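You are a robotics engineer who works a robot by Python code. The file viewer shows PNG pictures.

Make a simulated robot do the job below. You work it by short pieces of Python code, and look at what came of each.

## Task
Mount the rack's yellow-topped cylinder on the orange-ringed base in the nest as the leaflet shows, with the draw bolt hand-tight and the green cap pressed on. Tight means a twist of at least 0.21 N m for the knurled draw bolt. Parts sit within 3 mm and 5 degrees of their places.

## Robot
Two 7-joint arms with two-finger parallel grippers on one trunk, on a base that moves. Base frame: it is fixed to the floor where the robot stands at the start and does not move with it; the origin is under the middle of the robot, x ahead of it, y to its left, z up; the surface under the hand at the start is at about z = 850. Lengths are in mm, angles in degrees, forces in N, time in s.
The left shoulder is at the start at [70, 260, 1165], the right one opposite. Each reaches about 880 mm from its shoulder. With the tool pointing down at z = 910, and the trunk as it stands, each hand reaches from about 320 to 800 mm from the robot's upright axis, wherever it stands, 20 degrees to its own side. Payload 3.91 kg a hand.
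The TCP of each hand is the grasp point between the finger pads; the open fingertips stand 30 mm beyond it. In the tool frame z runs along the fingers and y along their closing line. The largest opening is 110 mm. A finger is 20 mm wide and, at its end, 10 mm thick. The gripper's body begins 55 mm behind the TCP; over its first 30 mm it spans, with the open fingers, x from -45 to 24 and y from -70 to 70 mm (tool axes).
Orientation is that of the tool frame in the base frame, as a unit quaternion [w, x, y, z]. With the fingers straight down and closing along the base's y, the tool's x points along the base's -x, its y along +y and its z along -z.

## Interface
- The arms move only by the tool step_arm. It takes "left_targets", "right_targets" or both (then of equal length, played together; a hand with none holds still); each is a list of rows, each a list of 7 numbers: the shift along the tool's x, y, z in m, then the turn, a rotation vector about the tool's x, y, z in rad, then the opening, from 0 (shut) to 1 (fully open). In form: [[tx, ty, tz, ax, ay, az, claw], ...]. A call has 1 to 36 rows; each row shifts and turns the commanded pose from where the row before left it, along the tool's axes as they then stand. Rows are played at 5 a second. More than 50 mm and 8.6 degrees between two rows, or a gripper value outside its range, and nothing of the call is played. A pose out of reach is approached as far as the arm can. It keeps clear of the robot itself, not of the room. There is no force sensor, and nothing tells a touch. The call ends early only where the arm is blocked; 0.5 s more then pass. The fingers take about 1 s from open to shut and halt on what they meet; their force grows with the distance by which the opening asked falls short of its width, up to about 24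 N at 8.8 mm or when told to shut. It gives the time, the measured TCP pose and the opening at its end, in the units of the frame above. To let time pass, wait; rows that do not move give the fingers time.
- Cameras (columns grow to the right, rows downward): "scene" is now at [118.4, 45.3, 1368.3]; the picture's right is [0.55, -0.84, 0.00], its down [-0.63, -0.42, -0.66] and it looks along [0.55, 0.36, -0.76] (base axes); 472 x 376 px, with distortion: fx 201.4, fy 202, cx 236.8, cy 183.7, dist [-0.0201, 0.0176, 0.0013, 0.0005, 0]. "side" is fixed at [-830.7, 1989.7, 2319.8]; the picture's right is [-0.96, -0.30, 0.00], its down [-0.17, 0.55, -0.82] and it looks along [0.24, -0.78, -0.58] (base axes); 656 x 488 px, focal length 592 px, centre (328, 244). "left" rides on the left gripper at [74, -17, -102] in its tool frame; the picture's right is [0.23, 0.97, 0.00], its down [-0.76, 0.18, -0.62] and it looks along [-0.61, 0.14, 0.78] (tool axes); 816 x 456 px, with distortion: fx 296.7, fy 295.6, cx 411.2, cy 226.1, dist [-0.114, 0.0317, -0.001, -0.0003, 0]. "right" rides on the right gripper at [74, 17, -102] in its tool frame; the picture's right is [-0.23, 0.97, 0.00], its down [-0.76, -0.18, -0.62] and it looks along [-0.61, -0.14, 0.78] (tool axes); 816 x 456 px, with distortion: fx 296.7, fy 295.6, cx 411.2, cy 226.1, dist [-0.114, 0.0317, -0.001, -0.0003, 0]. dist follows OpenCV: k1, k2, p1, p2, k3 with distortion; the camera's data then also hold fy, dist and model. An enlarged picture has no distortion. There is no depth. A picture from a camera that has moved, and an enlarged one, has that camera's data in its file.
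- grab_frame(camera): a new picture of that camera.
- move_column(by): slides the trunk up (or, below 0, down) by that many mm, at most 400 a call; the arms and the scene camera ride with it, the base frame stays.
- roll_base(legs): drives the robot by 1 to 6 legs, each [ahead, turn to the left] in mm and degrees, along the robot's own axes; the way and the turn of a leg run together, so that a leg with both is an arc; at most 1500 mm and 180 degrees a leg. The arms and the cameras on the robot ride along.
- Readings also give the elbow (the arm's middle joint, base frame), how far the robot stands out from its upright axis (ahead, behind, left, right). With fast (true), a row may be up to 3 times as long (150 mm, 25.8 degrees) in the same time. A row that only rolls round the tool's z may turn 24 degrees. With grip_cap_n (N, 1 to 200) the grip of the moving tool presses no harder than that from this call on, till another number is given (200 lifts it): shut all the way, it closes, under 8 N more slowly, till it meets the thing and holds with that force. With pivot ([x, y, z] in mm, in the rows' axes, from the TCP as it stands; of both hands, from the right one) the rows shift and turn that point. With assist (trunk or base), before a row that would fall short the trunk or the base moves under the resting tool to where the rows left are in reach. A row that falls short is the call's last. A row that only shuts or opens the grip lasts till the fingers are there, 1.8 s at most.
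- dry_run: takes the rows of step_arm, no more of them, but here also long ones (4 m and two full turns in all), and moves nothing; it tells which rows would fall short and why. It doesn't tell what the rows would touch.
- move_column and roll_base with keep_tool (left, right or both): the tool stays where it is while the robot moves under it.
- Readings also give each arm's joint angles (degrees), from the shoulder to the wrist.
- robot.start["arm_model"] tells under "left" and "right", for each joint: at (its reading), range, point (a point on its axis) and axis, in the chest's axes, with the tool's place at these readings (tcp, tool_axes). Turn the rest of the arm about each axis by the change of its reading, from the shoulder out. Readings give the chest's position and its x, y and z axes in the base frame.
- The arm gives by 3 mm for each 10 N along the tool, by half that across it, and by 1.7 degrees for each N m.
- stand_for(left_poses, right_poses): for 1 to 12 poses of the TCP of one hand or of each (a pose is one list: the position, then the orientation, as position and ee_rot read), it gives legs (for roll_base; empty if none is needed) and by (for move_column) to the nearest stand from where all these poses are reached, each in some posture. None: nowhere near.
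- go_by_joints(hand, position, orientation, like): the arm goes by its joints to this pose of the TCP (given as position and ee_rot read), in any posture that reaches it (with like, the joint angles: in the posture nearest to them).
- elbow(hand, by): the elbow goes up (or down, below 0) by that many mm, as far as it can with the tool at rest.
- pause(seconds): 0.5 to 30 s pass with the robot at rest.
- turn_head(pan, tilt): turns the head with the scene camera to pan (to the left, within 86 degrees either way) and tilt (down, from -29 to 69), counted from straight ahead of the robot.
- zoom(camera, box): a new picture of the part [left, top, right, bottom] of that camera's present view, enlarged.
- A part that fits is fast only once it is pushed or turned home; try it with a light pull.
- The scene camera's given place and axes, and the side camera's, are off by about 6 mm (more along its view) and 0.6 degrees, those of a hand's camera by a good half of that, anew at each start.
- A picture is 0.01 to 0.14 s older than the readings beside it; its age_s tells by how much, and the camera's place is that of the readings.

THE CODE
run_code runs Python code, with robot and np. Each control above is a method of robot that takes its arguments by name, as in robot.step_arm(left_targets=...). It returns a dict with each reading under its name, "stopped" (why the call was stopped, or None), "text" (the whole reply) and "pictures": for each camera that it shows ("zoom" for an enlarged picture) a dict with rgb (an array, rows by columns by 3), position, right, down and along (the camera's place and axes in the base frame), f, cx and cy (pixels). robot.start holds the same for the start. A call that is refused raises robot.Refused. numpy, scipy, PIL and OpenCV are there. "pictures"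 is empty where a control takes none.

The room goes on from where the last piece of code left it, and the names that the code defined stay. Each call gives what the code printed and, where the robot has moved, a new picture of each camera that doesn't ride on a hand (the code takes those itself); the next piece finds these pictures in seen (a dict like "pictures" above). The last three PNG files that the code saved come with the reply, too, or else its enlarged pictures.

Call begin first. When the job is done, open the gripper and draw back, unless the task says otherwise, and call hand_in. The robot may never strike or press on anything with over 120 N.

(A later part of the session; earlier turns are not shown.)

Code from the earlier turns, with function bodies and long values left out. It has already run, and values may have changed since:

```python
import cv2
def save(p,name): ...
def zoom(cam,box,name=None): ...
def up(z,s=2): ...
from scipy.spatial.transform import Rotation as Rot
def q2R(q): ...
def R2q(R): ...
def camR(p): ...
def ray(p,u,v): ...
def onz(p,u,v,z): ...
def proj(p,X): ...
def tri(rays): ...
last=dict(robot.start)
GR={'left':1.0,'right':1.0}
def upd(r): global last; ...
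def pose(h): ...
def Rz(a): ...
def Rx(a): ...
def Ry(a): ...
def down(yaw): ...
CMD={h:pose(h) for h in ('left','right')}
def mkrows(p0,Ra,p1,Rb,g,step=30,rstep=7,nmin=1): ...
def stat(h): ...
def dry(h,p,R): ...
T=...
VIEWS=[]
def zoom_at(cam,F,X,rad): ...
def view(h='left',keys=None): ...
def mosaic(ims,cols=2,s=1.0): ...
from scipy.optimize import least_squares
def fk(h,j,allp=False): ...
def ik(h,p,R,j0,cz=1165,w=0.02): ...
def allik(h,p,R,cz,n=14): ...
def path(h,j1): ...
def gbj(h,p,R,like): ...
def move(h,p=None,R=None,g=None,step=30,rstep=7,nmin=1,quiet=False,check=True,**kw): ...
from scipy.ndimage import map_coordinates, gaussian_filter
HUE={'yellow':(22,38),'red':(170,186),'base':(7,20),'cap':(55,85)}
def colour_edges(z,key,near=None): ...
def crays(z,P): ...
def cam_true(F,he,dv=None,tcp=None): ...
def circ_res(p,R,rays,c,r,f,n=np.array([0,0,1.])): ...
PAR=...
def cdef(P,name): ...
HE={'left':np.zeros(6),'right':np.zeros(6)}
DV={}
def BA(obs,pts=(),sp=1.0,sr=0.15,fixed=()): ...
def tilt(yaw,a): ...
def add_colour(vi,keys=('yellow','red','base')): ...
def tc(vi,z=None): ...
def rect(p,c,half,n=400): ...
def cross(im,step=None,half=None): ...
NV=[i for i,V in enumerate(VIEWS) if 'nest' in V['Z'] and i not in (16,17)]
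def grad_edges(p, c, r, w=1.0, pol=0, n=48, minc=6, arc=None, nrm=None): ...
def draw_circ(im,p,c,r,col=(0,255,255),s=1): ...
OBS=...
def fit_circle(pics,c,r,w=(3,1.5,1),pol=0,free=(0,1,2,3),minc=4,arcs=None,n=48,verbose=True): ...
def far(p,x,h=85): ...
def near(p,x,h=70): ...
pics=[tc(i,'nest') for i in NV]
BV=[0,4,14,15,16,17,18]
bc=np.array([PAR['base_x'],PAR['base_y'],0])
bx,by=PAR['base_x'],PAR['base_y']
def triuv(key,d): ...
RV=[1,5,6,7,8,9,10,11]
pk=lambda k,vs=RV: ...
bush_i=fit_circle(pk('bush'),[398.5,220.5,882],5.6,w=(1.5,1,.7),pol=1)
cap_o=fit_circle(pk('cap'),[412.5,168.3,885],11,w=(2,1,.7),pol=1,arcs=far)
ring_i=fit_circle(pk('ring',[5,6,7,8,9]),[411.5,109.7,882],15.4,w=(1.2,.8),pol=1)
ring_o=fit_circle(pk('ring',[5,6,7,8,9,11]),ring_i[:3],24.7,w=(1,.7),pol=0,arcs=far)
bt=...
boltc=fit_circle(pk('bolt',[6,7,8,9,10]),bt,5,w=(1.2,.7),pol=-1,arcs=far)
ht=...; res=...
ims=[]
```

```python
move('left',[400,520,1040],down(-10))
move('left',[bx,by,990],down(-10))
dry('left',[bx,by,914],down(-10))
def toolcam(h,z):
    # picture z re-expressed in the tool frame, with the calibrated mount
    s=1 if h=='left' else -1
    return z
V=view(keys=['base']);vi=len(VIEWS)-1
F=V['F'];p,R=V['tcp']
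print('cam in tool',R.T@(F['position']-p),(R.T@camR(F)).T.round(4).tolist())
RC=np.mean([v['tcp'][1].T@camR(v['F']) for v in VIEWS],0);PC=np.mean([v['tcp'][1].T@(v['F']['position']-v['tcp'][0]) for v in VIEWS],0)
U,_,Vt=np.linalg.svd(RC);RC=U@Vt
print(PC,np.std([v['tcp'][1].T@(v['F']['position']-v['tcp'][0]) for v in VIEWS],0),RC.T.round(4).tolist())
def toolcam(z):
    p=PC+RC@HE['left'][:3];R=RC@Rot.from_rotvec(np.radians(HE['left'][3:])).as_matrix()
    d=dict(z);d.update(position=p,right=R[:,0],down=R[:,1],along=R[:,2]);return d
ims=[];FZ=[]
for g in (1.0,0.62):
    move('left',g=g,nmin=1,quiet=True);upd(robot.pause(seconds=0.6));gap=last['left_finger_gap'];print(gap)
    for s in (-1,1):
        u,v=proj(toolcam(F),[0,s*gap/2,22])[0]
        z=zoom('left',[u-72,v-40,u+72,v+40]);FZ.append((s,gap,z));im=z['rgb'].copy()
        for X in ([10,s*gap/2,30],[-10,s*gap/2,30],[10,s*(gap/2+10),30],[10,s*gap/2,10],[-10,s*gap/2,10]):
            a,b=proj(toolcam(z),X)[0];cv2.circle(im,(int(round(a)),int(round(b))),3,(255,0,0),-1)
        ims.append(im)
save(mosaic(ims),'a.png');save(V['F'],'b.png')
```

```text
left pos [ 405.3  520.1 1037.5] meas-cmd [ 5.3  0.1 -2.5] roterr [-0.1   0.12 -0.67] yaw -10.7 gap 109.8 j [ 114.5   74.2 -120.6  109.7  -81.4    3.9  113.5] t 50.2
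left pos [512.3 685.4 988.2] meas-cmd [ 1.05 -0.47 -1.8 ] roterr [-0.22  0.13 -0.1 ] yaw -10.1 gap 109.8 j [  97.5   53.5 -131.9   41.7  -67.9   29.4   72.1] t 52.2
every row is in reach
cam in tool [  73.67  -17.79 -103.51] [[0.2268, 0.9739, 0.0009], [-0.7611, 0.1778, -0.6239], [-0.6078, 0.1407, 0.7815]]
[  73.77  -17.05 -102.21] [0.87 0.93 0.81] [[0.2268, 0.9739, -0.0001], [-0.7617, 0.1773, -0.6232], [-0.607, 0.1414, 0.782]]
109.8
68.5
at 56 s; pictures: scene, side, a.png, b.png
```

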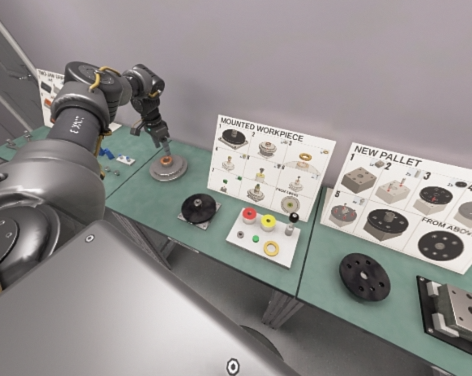

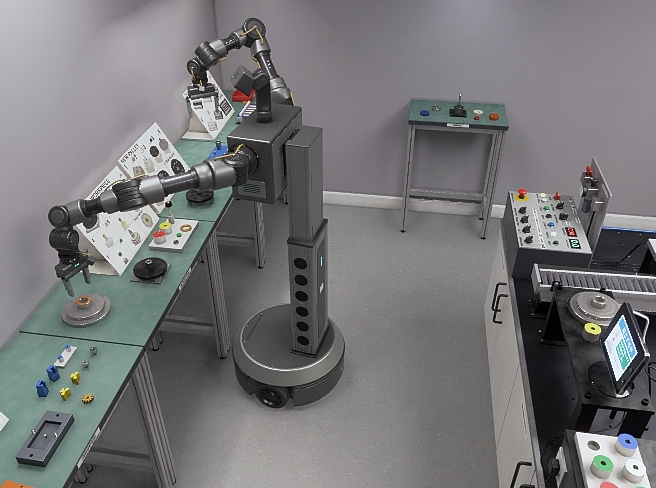

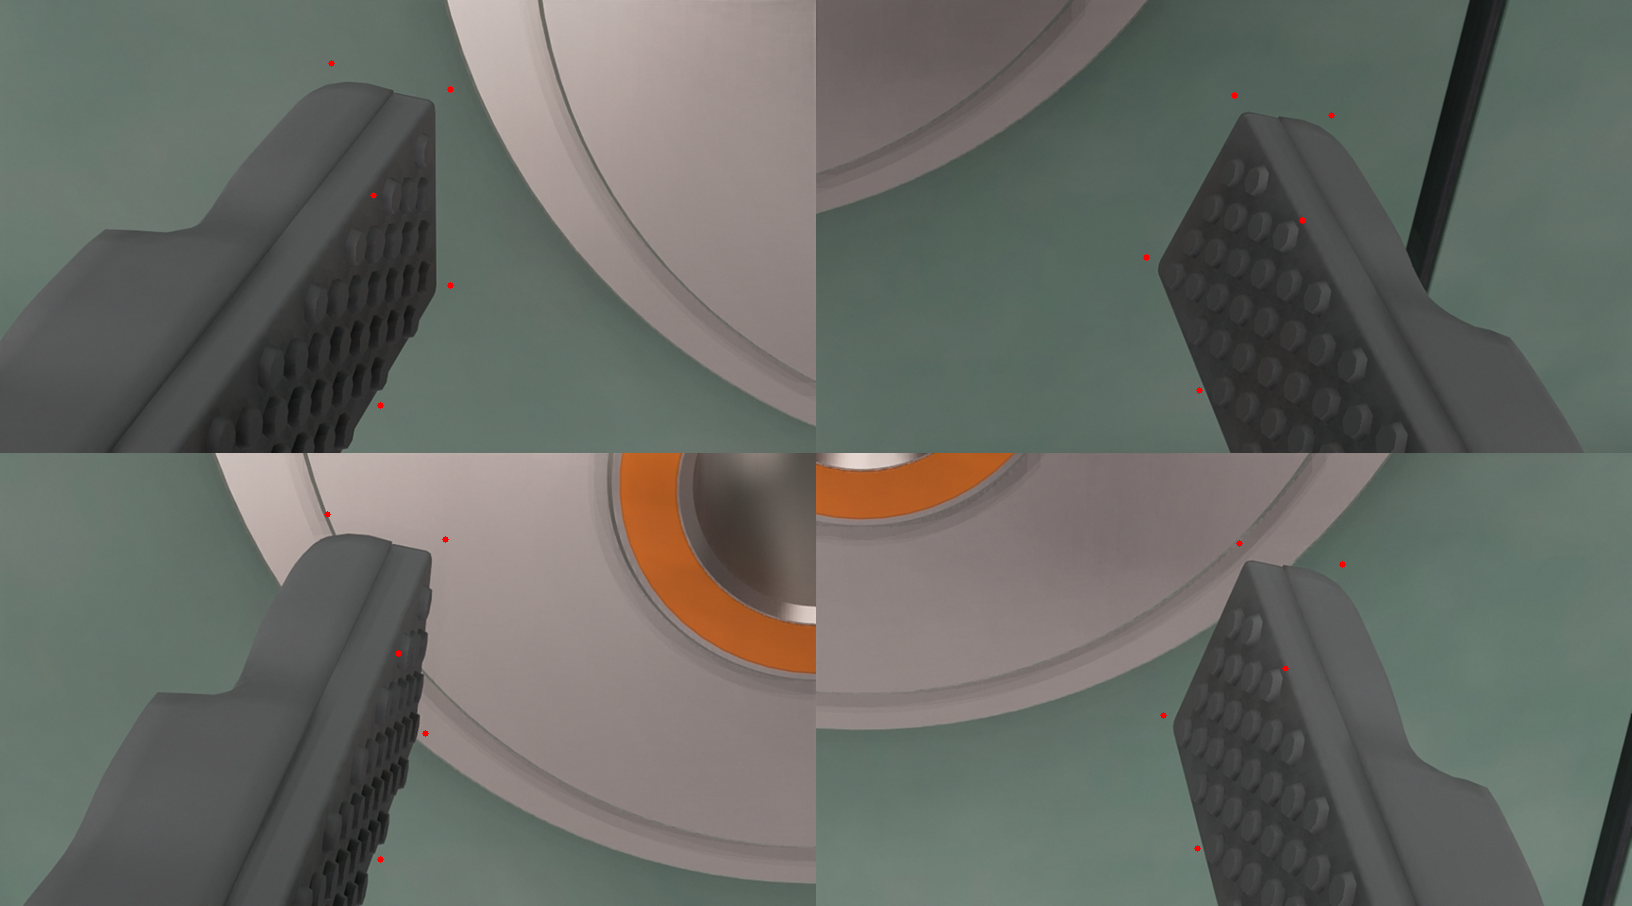

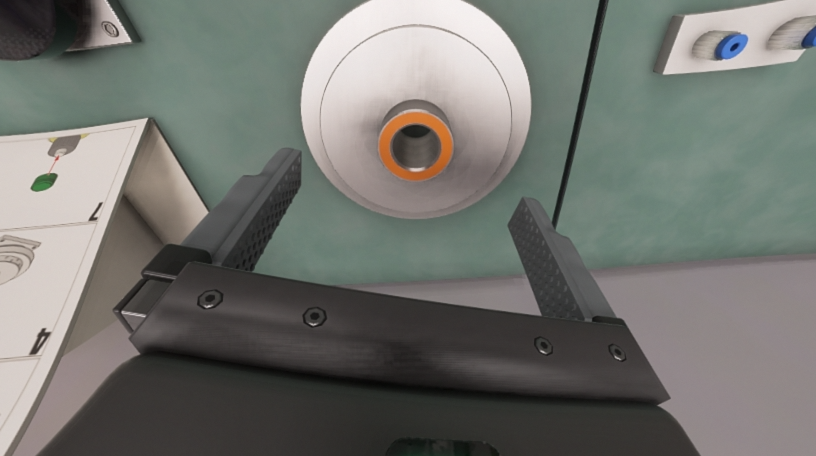

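```python
def ftri(lst):
    rs=[]
    for i,uv in lst:
        s,gap,z=FZ[i];o,d=ray(toolcam(z),*uv);rs.append((o-[0,s*gap/2,0],d))
    return rs
def symtri(lst):
    # unknown x, half-offset e, z, centre y0
    def f(x):
        out=[]
        for i,uv in lst:
            s,gap,z=FZ[i];out+=list(proj(toolcam(z),[x[0],x[3]+s*(gap/2+x[1]),x[2]])[0]-uv)
        return out
    s=least_squares(f,[10,1,30,0]);return s.x,np.array(s.fun)
print(symtri([(0,(434,100)),(2,(431,98)),(1,(428,111)),(3,(431,107))]))
print(symtri([(0,(436,293)),(1,(341,268)),(3,(356,274))]))
PC=np.array([74.,-17,-102])
def tcp_of(p):   # TCP pose from a (corrected) picture
    t=toolcam(p);R=camR(p)@camR(t).T;return np.array(p['position'])-R@t['position'],R
def locate(vi,obs,sp=0.7,sr=0.12,verbose=True):
    # obs: list of (pic, edge points, centre, radius); refines DV[vi]
    V=VIEWS[vi]
    def f(dv):
        p,R=cam_true(V['F'],HE[V['h']],dv,V['tcp'][0])
        o=np.concatenate([circ_res(p,R,crays(z,e),np.array(c,float),r,z['f']) for z,e,c,r in obs]);o=np.sign(o)*np.sqrt(2*np.log1p(0.5*(o/0.5)**2))
        return np.r_[o/1.5,dv[:3]/sp,dv[3:]/sr]
    s=least_squares(f,DV.get(vi,np.zeros(6)));DV[vi]=s.x
    p,R=tcp_of(tc(vi))
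    if verbose: print('dv',s.x,'med res',np.median(np.abs(s.fun[:-6])).round(2),'TCP',p,'tcp-cmd',p-V['cmd'][0],'rot-cmd',np.degrees(Rot.from_matrix(R@V['cmd'][1].T).as_rotvec()))
    return p,R
def colour_obs(vi,keys):
    out=[]
    for k in keys:
        z=VIEWS[vi]['Z'].get(k)
        if z is None: continue
        e=colour_edges(z,k)
        for nm in 'oi':
            if nm in e: out.append((z,e[nm],*cdef(PAR,k+'_'+nm)))
    return out
p,R=locate(vi,colour_obs(vi,['base']))
off=p-CMD['left'][0]
move('left',np.array([bx,by,945])-off,down(-10))
V=view(keys=['base']);vi=len(VIEWS)-1
p,R=locate(vi,colour_obs(vi,['base']))
save(V['F'],'a.png')
```

```text
(array([ 9.62,  0.65, 27.94, -0.13]), array([-0.22,  0.59, -0.01,  0.49, -0.04, -0.34,  0.28, -0.81]))
(array([-9.57,  0.47, 27.63, -0.12]), array([ 0.03, -0.17, -0.17,  0.86,  0.13, -0.65]))
dv [-0.91  0.49 -0.48  0.02  0.04 -0.  ] med res 0.12 TCP [511.68 684.96 989.3 ] tcp-cmd [ 0.42 -0.91 -0.7 ] rot-cmd [-0.25  0.12 -0.1 ]
left pos [510.3 686.7 944.1] meas-cmd [-0.53 -0.07 -1.6 ] roterr [-0.21  0.25 -0.1 ] yaw -10.1 gap 68.5 j [  87.9   52.1 -125.5   35.8  -65.3   28.5   70.3] t 56.5
dv [-1.25  0.77 -0.98  0.02  0.03 -0.  ] med res 2.78 TCP [508.81 686.47 942.64] tcp-cmd [-2.02 -0.31 -3.06] rot-cmd [-0.16  0.24 -0.05]
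at 57 s; pictures: scene, side, a.png
```

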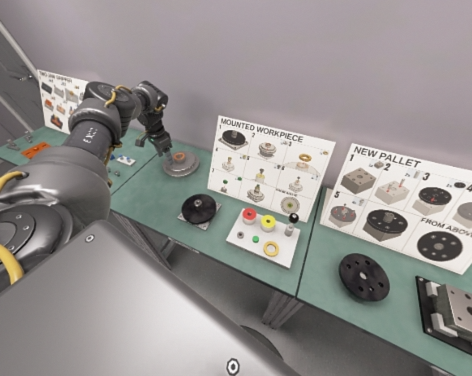

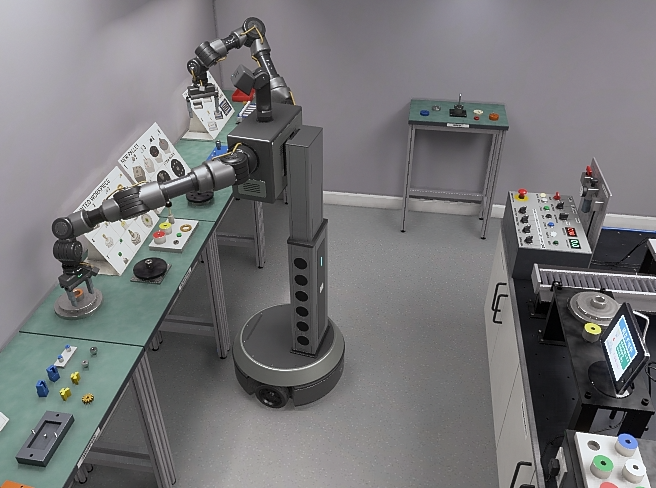

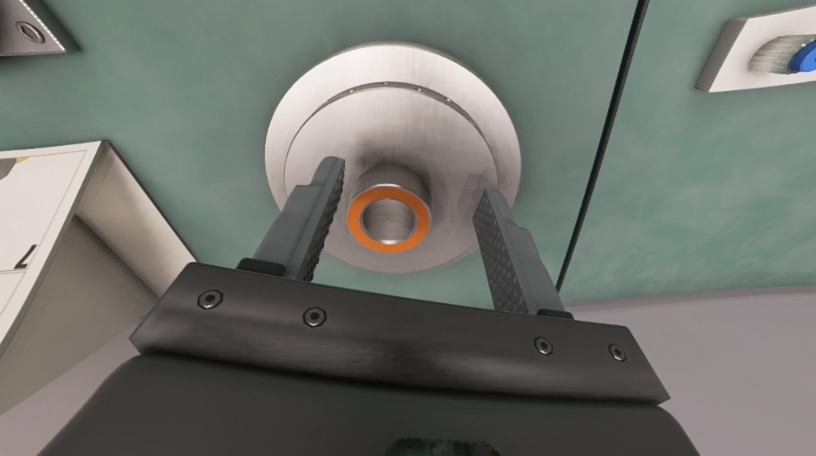

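```python
DV.pop(vi,None)
def fit_colour(p,key,c0,free=(0,1,2),r=None):
    e=colour_edges(p,key,near=c0);x=np.array(c0,float);free=list(free)
    def f(y):
        xx=x.copy();xx[free]=y
        return np.concatenate([circ_res(np.array(p['position']),camR(p),crays(p,e[nm]),xx,PAR[f'{key}_{nm}_r'],p['f']) for nm in 'oi' if nm in e])
    s=least_squares(f,x[free]);x[free]=s.x;print(key,list(e),x,'rms',np.std(s.fun).round(2));return x
c=fit_colour(tc(vi,'base'),'base',[bx+20,by-10,909.3])
print('moved by',c-[bx,by,909.24])
upd(robot.pause(seconds=2))
V=view(keys=['base']);vi=len(VIEWS)-1
c=fit_colour(tc(vi,'base'),'base',c)
save(V['Z']['base'],'a.png')
save(up(zoom('side',[30,250,140,340]),1.3),'b.png')
```

```text
base ['o', 'i'] [564.36 658.53 908.48] rms 0.08
moved by [ 53.1  -27.33  -0.76]
base ['o', 'i'] [564.57 658.64 908.84] rms 0.08
at 59 s; pictures: scene, side, a.png, b.png
```

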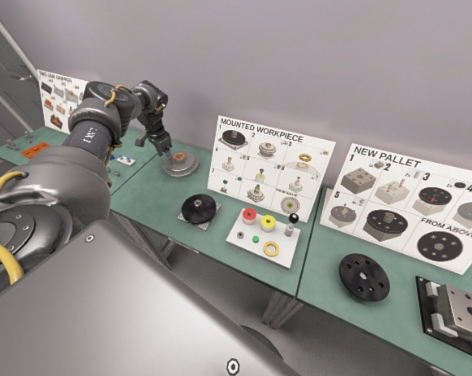

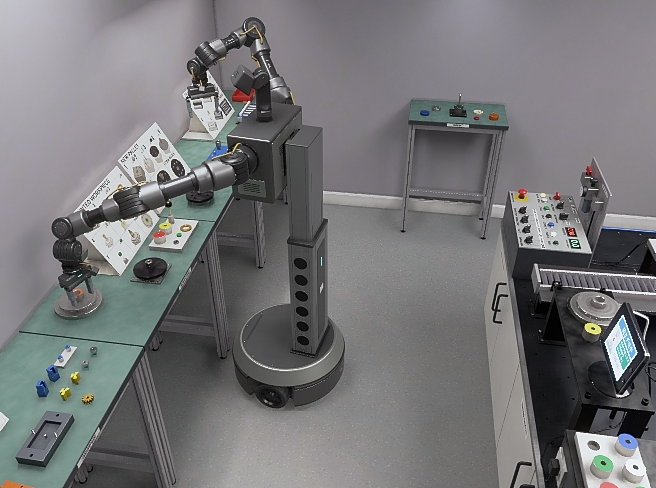

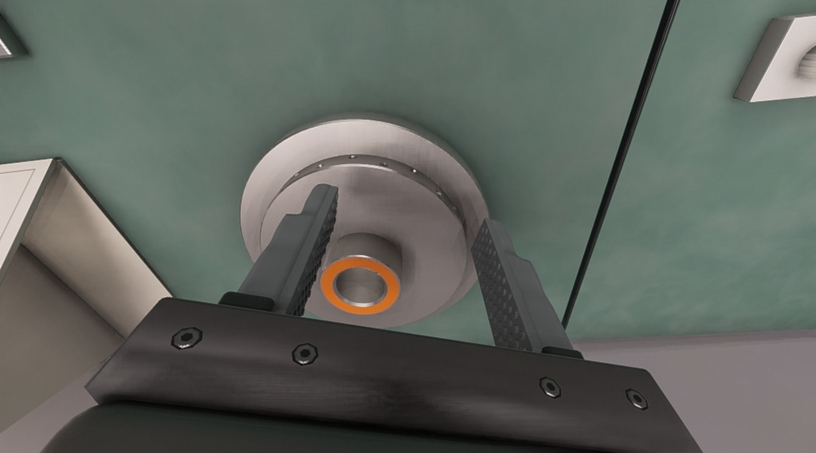

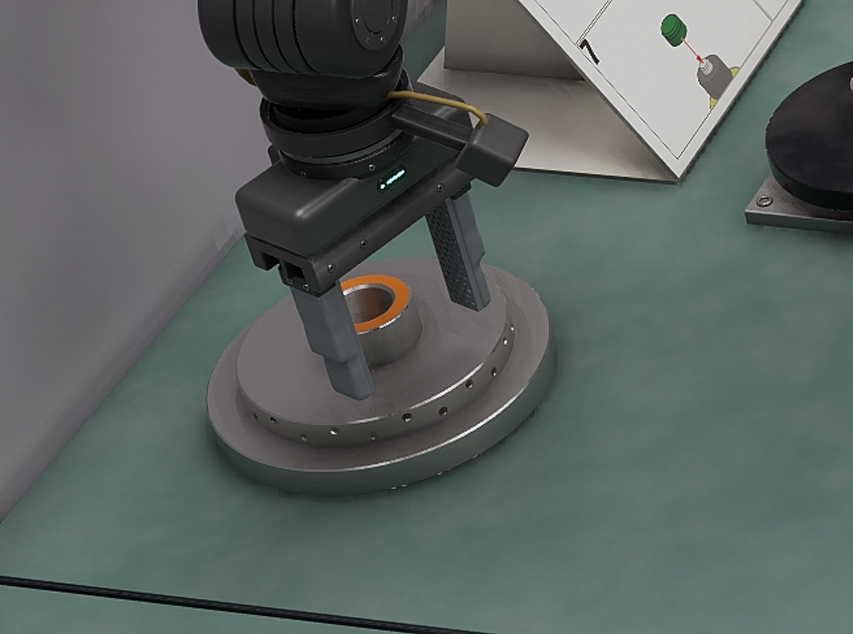

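```python
move('left',[510,686,1070],down(-10))
r=upd(robot.move_column(by=-70));cz=last['chest position'][2];print(cz)
for h in CMD: CMD[h]=(CMD[h][0]+[0,0,-70],CMD[h][1])
stat('left')
bx,by=c[0],c[1];T['base']=[bx,by,900];PAR['base_x'],PAR['base_y']=bx,by
OBS_old=OBS
move('left',[bx,by,960],down(-10))
dry('left',[bx,by,912],down(-10))
V=view(keys=['base']);vi=len(VIEWS)-1
c=fit_colour(tc(vi,'base'),'base',[bx,by,909.3]);p,R=tcp_of(tc(vi));print('TCP',p,p-CMD['left'][0],'hub in tool',R.T@(c-p))
save(V['F'],'a.png')
```

```text
left pos [ 512.9  686.8 1071.2] meas-cmd [2.9 0.8 1.2] roterr [-0.1   0.12 -0.1 ] yaw -10.1 gap 68.5 j [ 105.1   52.2 -128.8   35.9  -81.6   27.1   62.4] t 60.2
1229.3
left pos [ 512.   688.4 1003. ] meas-cmd [2.  2.4 3. ] roterr [-0.22  0.13 -0.1 ] yaw -10.1 gap 68.5 j [ 105.7   52.2 -130.4   36.7  -80.9   28.1   63.3] t 61.6
left pos [568.  656.4 960.6] meas-cmd [ 3.43 -2.24  0.6 ] roterr [-0.21  0.25 -0.1 ] yaw -10.1 gap 68.5 j [  95.    38.7 -145.1   21.9  -70.    49.1   70.1] t 62.7
every row is in reach
base ['o', 'i'] [564.09 659.05 909.23] rms 0.13
TCP [566.99 656.15 961.3 ] [ 2.42 -2.49  1.3 ] hub in tool [ 3.09  2.43 52.08]
at 63 s; pictures: scene, side, a.png
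```

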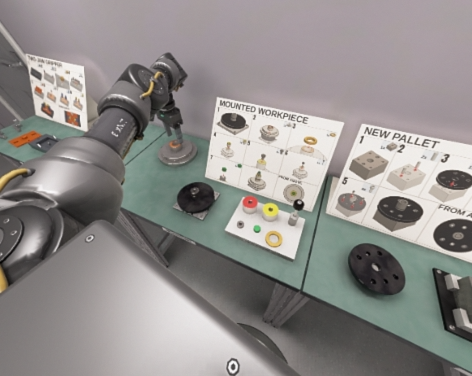

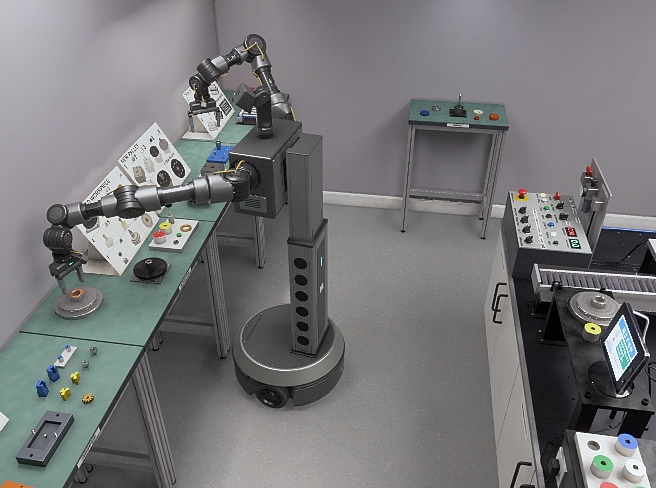

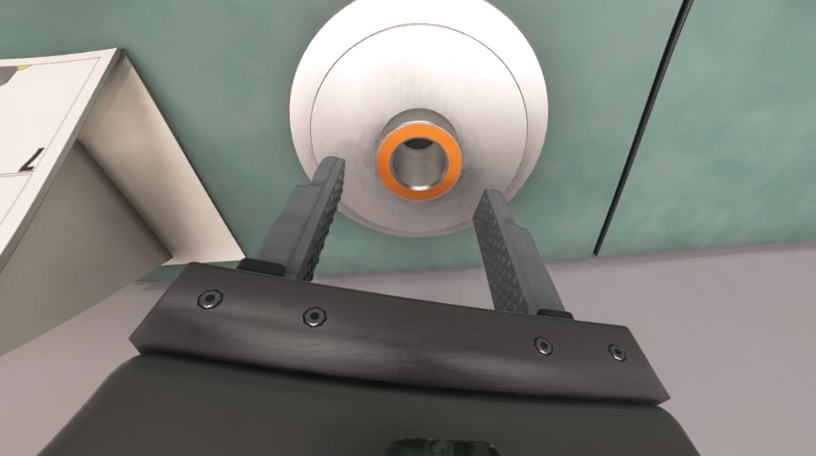

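```python
def see_base(show=False):
    global vi,V
    p0,R0_=pose('left')
    V=view(keys=[]);vi=len(VIEWS)-1
    z=zoom_at('left',V['F'],T['base'],45);V['Z']['base']=z
    c=fit_colour(tc(vi,'base'),'base',T['base']);p,R=tcp_of(tc(vi));T['base']=c
    print('TCP',p,'tcp-cmd',p-CMD['left'][0],'hub in tool',R.T@(c-p));return c,p,R
T['base']=c
move('left',CMD['left'][0]+(c-p)+[0,0,22],step=15)
c,p,R=see_base()
assert np.linalg.norm((c-p)[:2])<5
move('left',CMD['left'][0]+(c-p)+[0,0,4.5],step=10)
c,p,R=see_base()
save(V['F'],'a.png');save(V['Z']['base'],'b.png')
```

```text
left pos [563.4 661.9 930.2] meas-cmd [1.73 0.36 0.27] roterr [-0.22  0.13  0.02] yaw -10.0 gap 68.5 j [  91.2   39.2 -144.1   20.8  -65.9   49.2   72.1] t 63.7
base ['o', 'i'] [563.71 659.59 909.7 ] rms 0.23
TCP [563.13 663.22 931.47] tcp-cmd [1.46 1.67 1.53] hub in tool [-1.25 -3.39 21.77]
left pos [564.7 658.4 915.5] meas-cmd [2.45 0.48 2.83] roterr [-0.11  0.01  0.02] yaw -10.0 gap 68.6 j [  89.    39.  -141.3   20.4  -65.2   47.2   72.5] t 64.5
base ['o', 'i'] [564.51 657.61 908.78] rms 0.21
TCP [565.14 656.97 914.28] tcp-cmd [ 2.9  -0.95  1.61] hub in tool [0.73 0.53 5.5 ]
at 65 s; pictures: scene, side, a.png, b.png
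```

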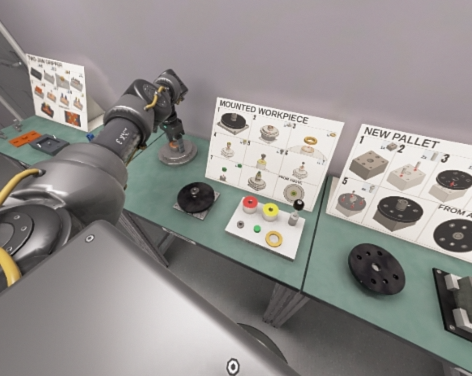

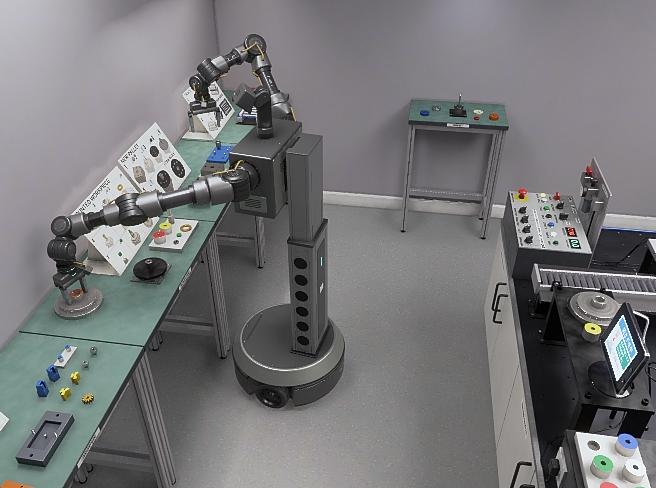

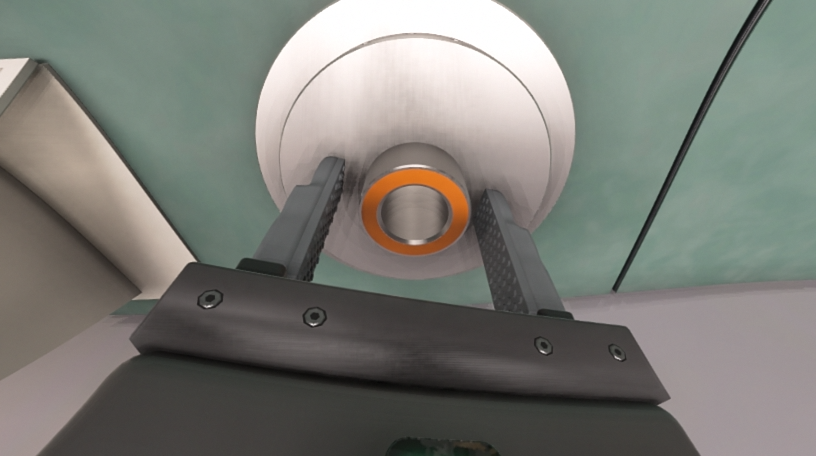

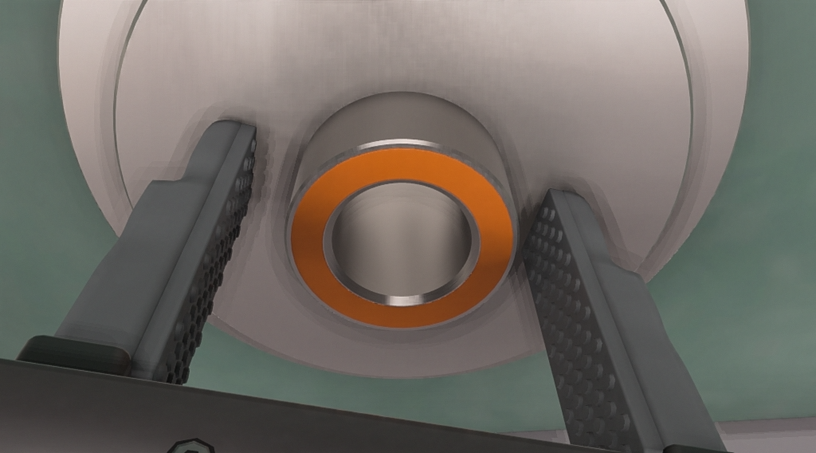

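```python
def grip(g,h='left',**kw):
    GR[h]=g
    r=upd(robot.step_arm(**{h+'_targets':[[0,0,0,0,0,0,g]]*2},**kw));print('gap',last[h+'_finger_gap']);return r
def base_pose(pT_hub,pT_wide,c0,n0=(0,0,-1.),verbose=True):
    # pose of base (hub top centre, axis) in the frame of the given pictures
    e=colour_edges(pT_hub,'base',near=c0);n0=np.array(n0,float)
    x=np.r_[c0,0,0]
    nv=lambda x:Rot.from_rotvec([x[3],x[4],0]).apply(n0)
    def f0(x): return np.concatenate([circ_res(np.array(pT_hub['position']),camR(pT_hub),crays(pT_hub,e[nm]),x[:3],PAR[f'base_{nm}_r'],pT_hub['f'],nv(x)) for nm in 'oi' if nm in e])
    x=least_squares(f0,x,loss='cauchy',f_scale=0.5).x;xa=x.copy()
    for w in (2,1):
        E=grad_edges(pT_wide,x[:3]-nv(x)*39.1,85.7,w=w,pol=0,nrm=nv(x),n=90)
        f=lambda x:np.r_[f0(x),circ_res(np.array(pT_wide['position']),camR(pT_wide),crays(pT_wide,E),x[:3]-nv(x)*39.1,85.7,pT_wide['f'],nv(x))]
        s=least_squares(f,x,loss='cauchy',f_scale=0.3);x=s.x
    if verbose: print('hub',x[:3],'axis',nv(x).round(4).tolist(),'tilt deg',np.degrees(x[3:]),'(hub only',np.degrees(xa[3:]),') bottom',x[:3]-nv(x)*59.2,'med',np.median(np.abs(s.fun)).round(2),len(E))
    return x[:3],nv(x)
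def held_base():
    global zh,zw
    zh=zoom('left',[325,160,505,260]);zw=zoom('left',[150,0,690,302])
    return base_pose(toolcam(zh),toolcam(zw),[0,0,5.5])
held_base()
grip(0);held_base()
move('left',CMD['left'][0]+[0,0,15],step=3);held_base()
upd(robot.pause(seconds=1.5));held_base();stat('left')
save(zw,'a.png');save(up(zoom('side',[30,250,140,340]),1.3),'b.png')
```

```text
hub [0.61 0.62 5.65] axis [0.0054, -0.0018, -1.0] tilt deg [-0.1  -0.31] (hub only [-0.1  -0.17] ) bottom [ 0.29  0.72 64.85] med 0.16 48
gap 49.3
Traceback (most recent call last):
  File "code28", line 23, in <module>
    grip(0);held_base()
            ~~~~~~~~~^^
  File "code28", line 21, in held_base
    return base_pose(toolcam(zh),toolcam(zw),[0,0,5.5])
  File "code28", line 11, in base_pose
    x=least_squares(f0,x,loss='cauchy',f_scale=0.5).x;xa=x.copy()
      ~~~~~~~~~~~~~^^^^^^^^^^^^^^^^^^^^^^^^^^^^^^^^
  File "code28", line 10, in f0
    def f0(x): return np.concatenate([circ_res(np.array(pT_hub['position']),camR(pT_hub),crays(pT_hub,e[nm]),x[:3],PAR[f'base_{nm}_r'],pT_hub['f'],nv(x)) for nm in 'oi' if nm in e])
                      ~~~~~~~~~~~~~~^^^^^^^^^^^^^^^^^^^^^^^^^^^^^^^^^^^^^^^^^^^^^^^^^^^^^^^^^^^^^^^^^^^^^^^^^^^^^^^^^^^^^^^^^^^^^^^^^^^^^^^^^^^^^^^^^^^^^^^^^^^^^^^^^^^^^^^^^^^^^^^^^
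ValueError: need at least one array to concatenate
at 66 s; pictures: scene, side, 257_zoom.png, 259_zoom.png, 260_zoom.png
```

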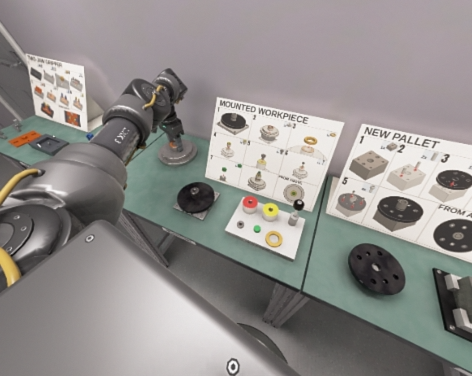

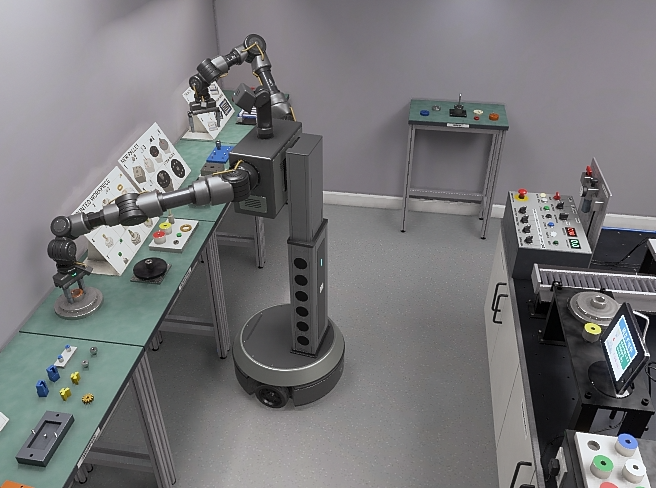

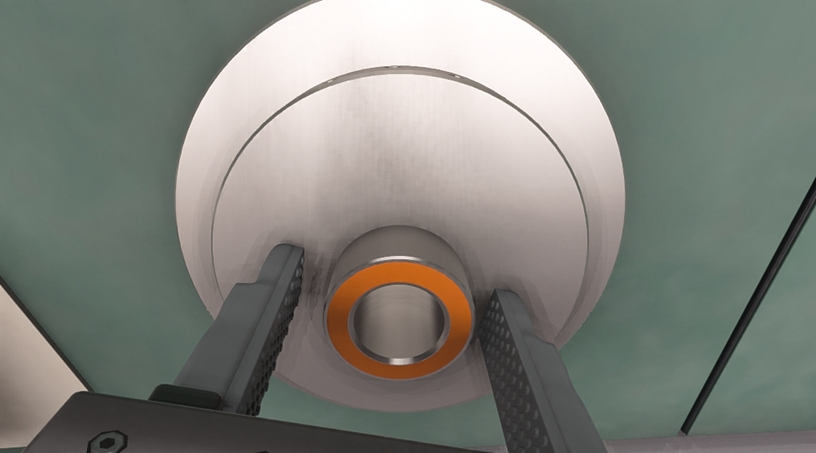

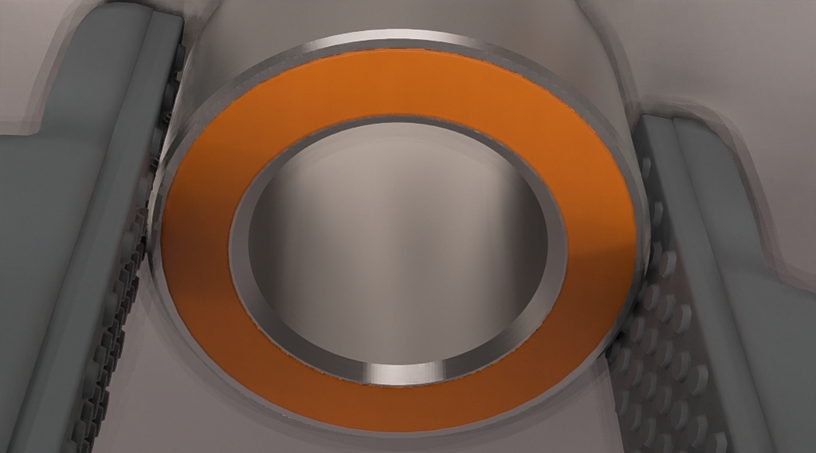

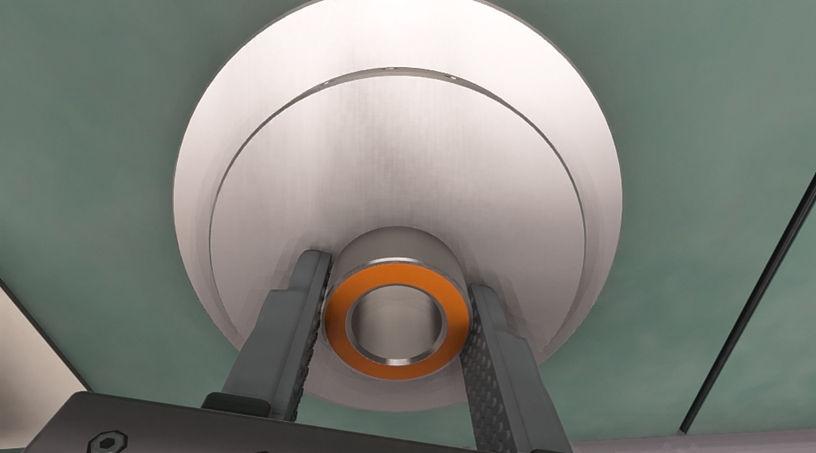

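```python
import inspect
def colour_edges(z,key,near=None):
    im=z['rgb'];hsv=cv2.cvtColor(im,cv2.COLOR_RGB2HSV).astype(int)
    lo,hi=HUE[key];H=hsv[...,0]; H2=np.where(H<lo-60,H+180,H) if key=='red' else H
    m=((H2>=lo)&(H2<=hi)&(hsv[...,1]>130)&(hsv[...,2]>50)).astype(np.uint8)
    m=cv2.morphologyEx(m,cv2.MORPH_OPEN,np.ones((3,3),np.uint8))
    cs,hi_=cv2.findContours(m,cv2.RETR_CCOMP,cv2.CHAIN_APPROX_NONE)
    if not cs: return {}
    uv=proj(z,T[key] if near is None else near)[0]
    cand=[i for i in range(len(cs)) if hi_[0][i][3]<0 and cv2.contourArea(cs[i])>800]
    if not cand: return {}
    i=min(cand,key=lambda i:np.linalg.norm(cs[i].reshape(-1,2).mean(0)-uv))
    out={}; f=im.astype(float); ch=gaussian_filter(f.max(2)-f.min(2),0.6)
    hs=[k for k in range(len(cs)) if hi_[0][k][3]==i and cv2.contourArea(cs[k])>80]
    for nm,c in [('o',cs[i])]+([('i',cs[max(hs,key=lambda k:cv2.contourArea(cs[k]))])] if hs else []):
        c=c.reshape(-1,2).astype(float)
        if len(c)<30: continue
        keep=np.ones(len(c),bool)
        for it in range(6):
            (ex,ey),(a,b),an=cv2.fitEllipse(c[keep].astype(np.float32))
            Re=Rz(an)[:2,:2]; q=(c-[ex,ey])@Re
            e=np.abs(np.hypot(q[:,0]/(a/2),q[:,1]/(b/2))-1)*min(a,b)/2
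            keep=e<max(1.5,np.percentile(e,70))
        if (e<2).mean()<0.65: 
            out[nm+'_bad']=e.max(); continue
        th=np.linspace(0,2*np.pi,48,endpoint=False)
        P=np.c_[a/2*np.cos(th),b/2*np.sin(th)]@Re.T+[ex,ey]; N=np.c_[b*np.cos(th),a*np.sin(th)]@Re.T;N/=np.linalg.norm(N,axis=1)[:,None]
        s=np.arange(-5,5.01,0.25);pts=[]
        for p,n in zip(P,N):
            if nm=='i': n=-n
            v=map_coordinates(ch,[p[1]+s*n[1],p[0]+s*n[0]],order=1,mode='nearest')
            th_=(v[:4].mean()+v[-4:].mean())/2
            k=np.where((v[:-1]>=th_)&(v[1:]<th_))[0]
            if len(k)==1 and v[:4].mean()-v[-4:].mean()>25 and abs(s[k[0]])<2.5:
                k=k[0];pts.append(p+n*(s[k]+0.25*(v[k]-th_)/(v[k]-v[k+1])))
        if len(pts)>24: out[nm]=np.array(pts)
    return out
held_base()
move('left',CMD['left'][0]+[0,0,15],step=3);held_base()
upd(robot.pause(seconds=1.5));held_base();stat('left')
save(zw,'a.png');save(up(zoom('side',[30,250,140,340]),1.3),'b.png')
```

```text
hub [-0.   -0.04  5.73] axis [0.0029, 0.0004, -1.0] tilt deg [ 0.02 -0.17] (hub only [-0.01 -0.05] ) bottom [-0.17 -0.06 64.93] med 0.17 51
left pos [566.9 658.  921. ] meas-cmd [ 4.65  0.08 -6.67] roterr [ 0.02  0.23 -0.33] yaw -10.3 gap 48.7 j [  90.3   39.4 -139.6   20.9  -67.7   45.1   70.5] t 67.1
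hub [-0.03  0.04 11.73] axis [0.0041, 0.0011, -1.0] tilt deg [ 0.06 -0.23] (hub only [-0.02 -0.12] ) bottom [-0.27 -0.02 70.93] med 0.21 56
hub [-0.03 -0.02 12.49] axis [0.006, 0.0004, -1.0] tilt deg [ 0.02 -0.34] (hub only [-0.06 -0.23] ) bottom [-0.38 -0.04 71.69] med 0.19 54
left pos [564.9 659.5 921.3] meas-cmd [ 2.65  1.58 -6.37] roterr [-0.21  0.25 -0.33] yaw -10.3 gap 48.9 j [  90.4   39.3 -140.5   20.9  -67.3   46.    70.9] t 68.6
at 69 s; pictures: scene, side, a.png, b.png
```

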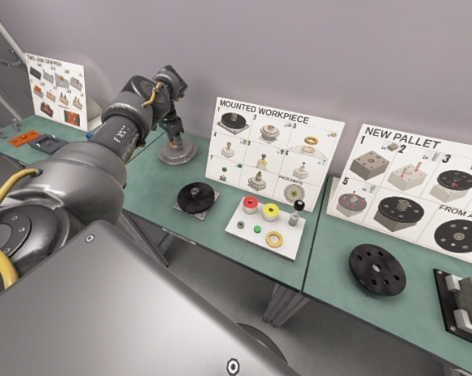

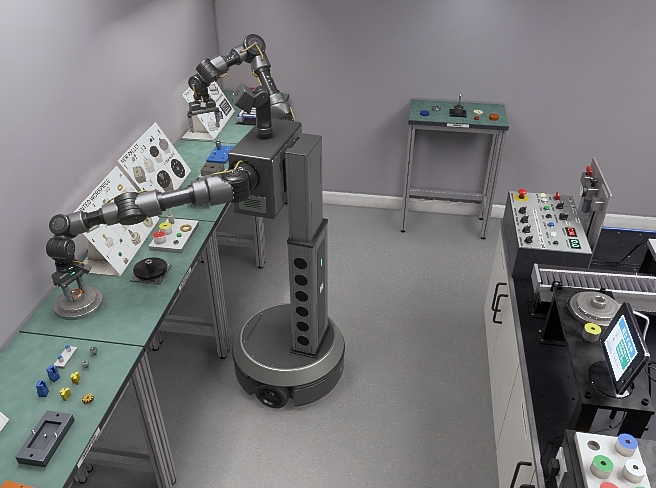

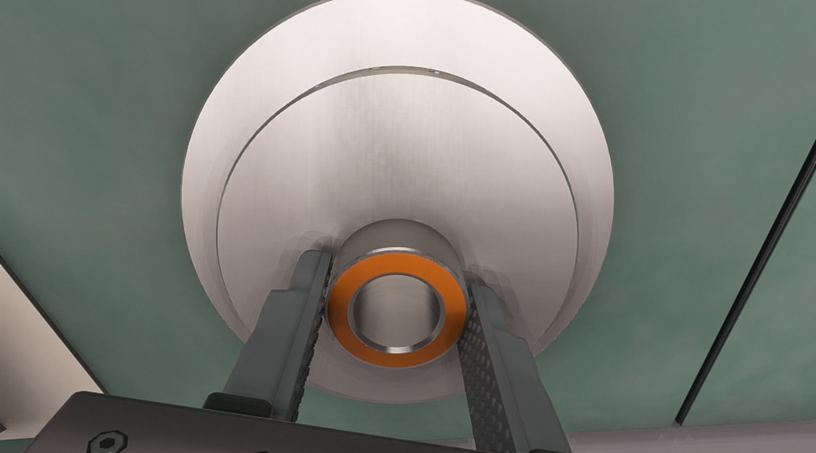

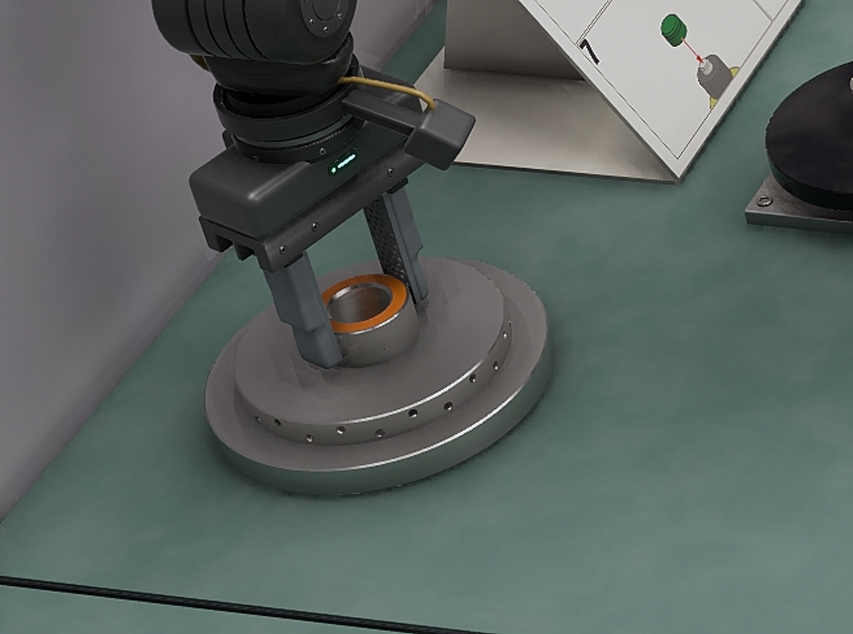

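```python
move('left',CMD['left'][0]+[0,0,-7],step=3,quiet=True)
grip(0.58)
c,p,R=see_base()
move('left',CMD['left'][0]+(c-p)+[0,0,3.5],step=5)
c,p,R=see_base()
grip(0);upd(robot.pause(seconds=1));print(last['left_finger_gap'])
SB=[30,250,140,332]
def gray(z): return cv2.cvtColor(z['rgb'],cv2.COLOR_RGB2GRAY).astype(np.float32)
def track(a,b,box,m=40):
    x0,y0,x1,y1=box;A=gray(a);B=gray(b);t=A[y0:y1,x0:x1]
    X0,Y0=max(0,x0-m),max(0,y0-m);s=B[Y0:y1+m,X0:x1+m]
    r=cv2.matchTemplate(s,t,cv2.TM_CCOEFF_NORMED);_,mx,_,(i,j)=cv2.minMaxLoc(r)
    if 0<i<r.shape[1]-1 and 0<j<r.shape[0]-1:
        di=0.5*(r[j,i-1]-r[j,i+1])/(r[j,i-1]-2*r[j,i]+r[j,i+1]);dj=0.5*(r[j-1,i]-r[j+1,i])/(r[j-1,i]-2*r[j,i]+r[j+1,i])
    else: di=dj=0
    return np.array([X0+i+di-x0,Y0+j+dj-y0]),mx
s0=zoom('side',SB);save(s0,'a.png')
k=(proj(s0,[bx,by,900])-proj(s0,[bx,by,901]))[0];print('px per mm',k)
held_base()
```

```text
gap 64.0
base ['o', 'i'] [566.92 659.45 910.31] rms 0.23
TCP [566.08 658.56 923.21] tcp-cmd [3.83 0.64 2.54] hub in tool [-0.7   1.03 12.9 ]
left pos [566.2 658.3 915.1] meas-cmd [ 3.12 -0.51  3.83] roterr [ 0.01  0.11 -0.1 ] yaw -10.1 gap 63.8 j [  88.9   38.7 -143.1   20.2  -63.9   48.7   73.7] t 71.1
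base ['o', 'i'] [567.19 659.01 909.33] rms 0.21
TCP [567.11 658.94 914.8 ] tcp-cmd [4.02 0.13 3.53] hub in tool [-0.08  0.08  5.47]
gap 48.7
48.7
px per mm [0.4  1.23]
hub [-0.22  0.    5.68] axis [0.0034, 0.0018, -1.0] tilt deg [ 0.1  -0.19] (hub only [ 0.01 -0.12] ) bottom [-0.42 -0.1  64.88] med 0.17 51
at 73 s; pictures: scene, side, a.png
```

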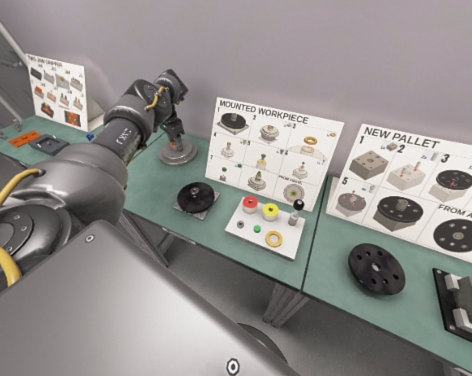

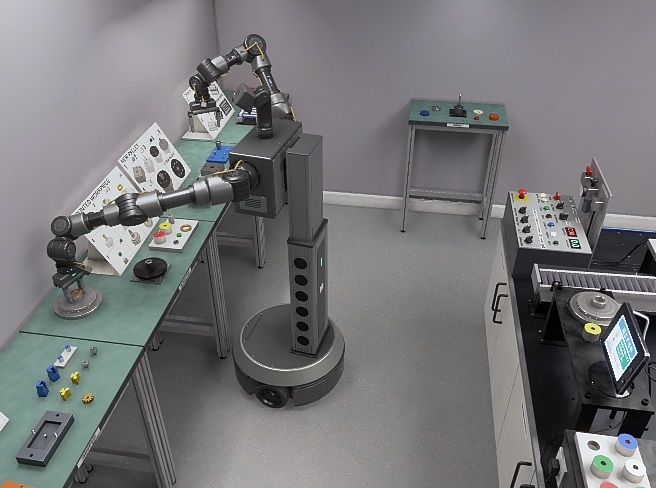

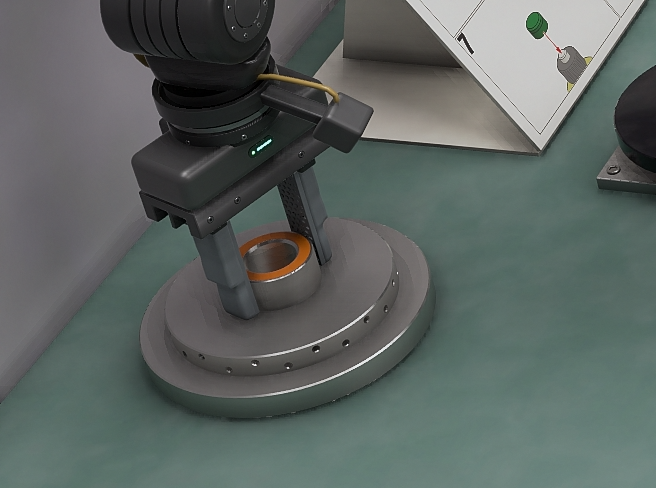

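```python
zc0=CMD['left'][0][2]
for i in range(10):
    move('left',CMD['left'][0]+[0,0,1.5],quiet=True)
    s1=zoom('side',SB)
    hd,_=track(s0,s1,(140,130,310,215));bs,_=track(s0,s1,(150,330,420,425));st,_=track(s0,s1,(440,10,650,190))
    zh=zoom('left',[325,160,505,260]);e=colour_edges(zh,'base',near=[0,0,0]) if False else None
    c=fit_colour(toolcam(zh),'base',[0,0,6])
    print('cmd +%.1f'%(CMD['left'][0][2]-zc0),'meas',last['left_position'],'hand px',hd,'base px',bs,'static',st,'gap',last['left_finger_gap'],'t',last['time_s'])
    if c[2]>11: break
```

```text
base ['o', 'i'] [-0.11 -0.04  5.51] rms 0.35
cmd +1.5 meas [566.2, 658.5, 915.2] hand px [0. 0.] base px [0. 0.] static [0. 0.] gap 48.7 t 73.5
base ['o', 'i'] [-0.12 -0.04  5.52] rms 0.35
cmd +3.0 meas [566.2, 658.5, 915.2] hand px [0.01 0.03] base px [0. 0.] static [0. 0.] gap 48.7 t 73.9
base ['o', 'i'] [-0.11 -0.05  5.52] rms 0.34
cmd +4.5 meas [566.2, 658.5, 915.2] hand px [-0.02  0.02] base px [-0.  0.] static [0. 0.] gap 48.7 t 74.2
base ['o', 'i'] [-0.11 -0.06  5.52] rms 0.35
cmd +6.0 meas [566.2, 658.5, 915.2] hand px [-0.04  0.02] base px [0. 0.] static [0. 0.] gap 48.7 t 74.6
base ['o', 'i'] [-0.08 -0.07  5.51] rms 0.36
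cmd +7.5 meas [566.4, 658.6, 915.2] hand px [-0.34 -0.05] base px [-0.03  0.  ] static [0. 0.] gap 48.7 t 75.0
base ['o', 'i'] [ 0.02 -0.08  5.48] rms 0.39
cmd +9.0 meas [566.9, 660.5, 915.2] hand px [-1.76  0.17] base px [-0.44 -0.02] static [0. 0.] gap 48.7 t 75.4
base ['o', 'i'] [ 0.03 -0.09  5.5 ] rms 0.39
cmd +10.5 meas [565.3, 661.4, 914.6] hand px [-3.37  0.99] base px [-3.09  1.9 ] static [0. 0.] gap 48.7 t 76.1
base ['o', 'i'] [ 0.03 -0.08  5.53] rms 0.38
cmd +12.0 meas [567.6, 661.2, 917.0] hand px [-4.77 -2.01] base px [-3.01 -1.96] static [0. 0.] gap 48.7 t 76.7
base ['o', 'i'] [ 0.03 -0.08  5.55] rms 0.38
cmd +13.5 meas [568.5, 661.3, 918.1] hand px [-6.98 -3.16] base px [-4.88 -2.86] static [0. 0.] gap 48.7 t 77.3
base ['o', 'i'] [ 0.03 -0.08  5.56] rms 0.39
cmd +15.0 meas [567.5, 663.3, 920.3] hand px [-7.41 -4.34] base px [-5.06 -3.89] static [0. 0.] gap 48.7 t 77.9
at 78 s; pictures: scene, side, 313_zoom.png, 315_zoom.png, 316_zoom.png
```

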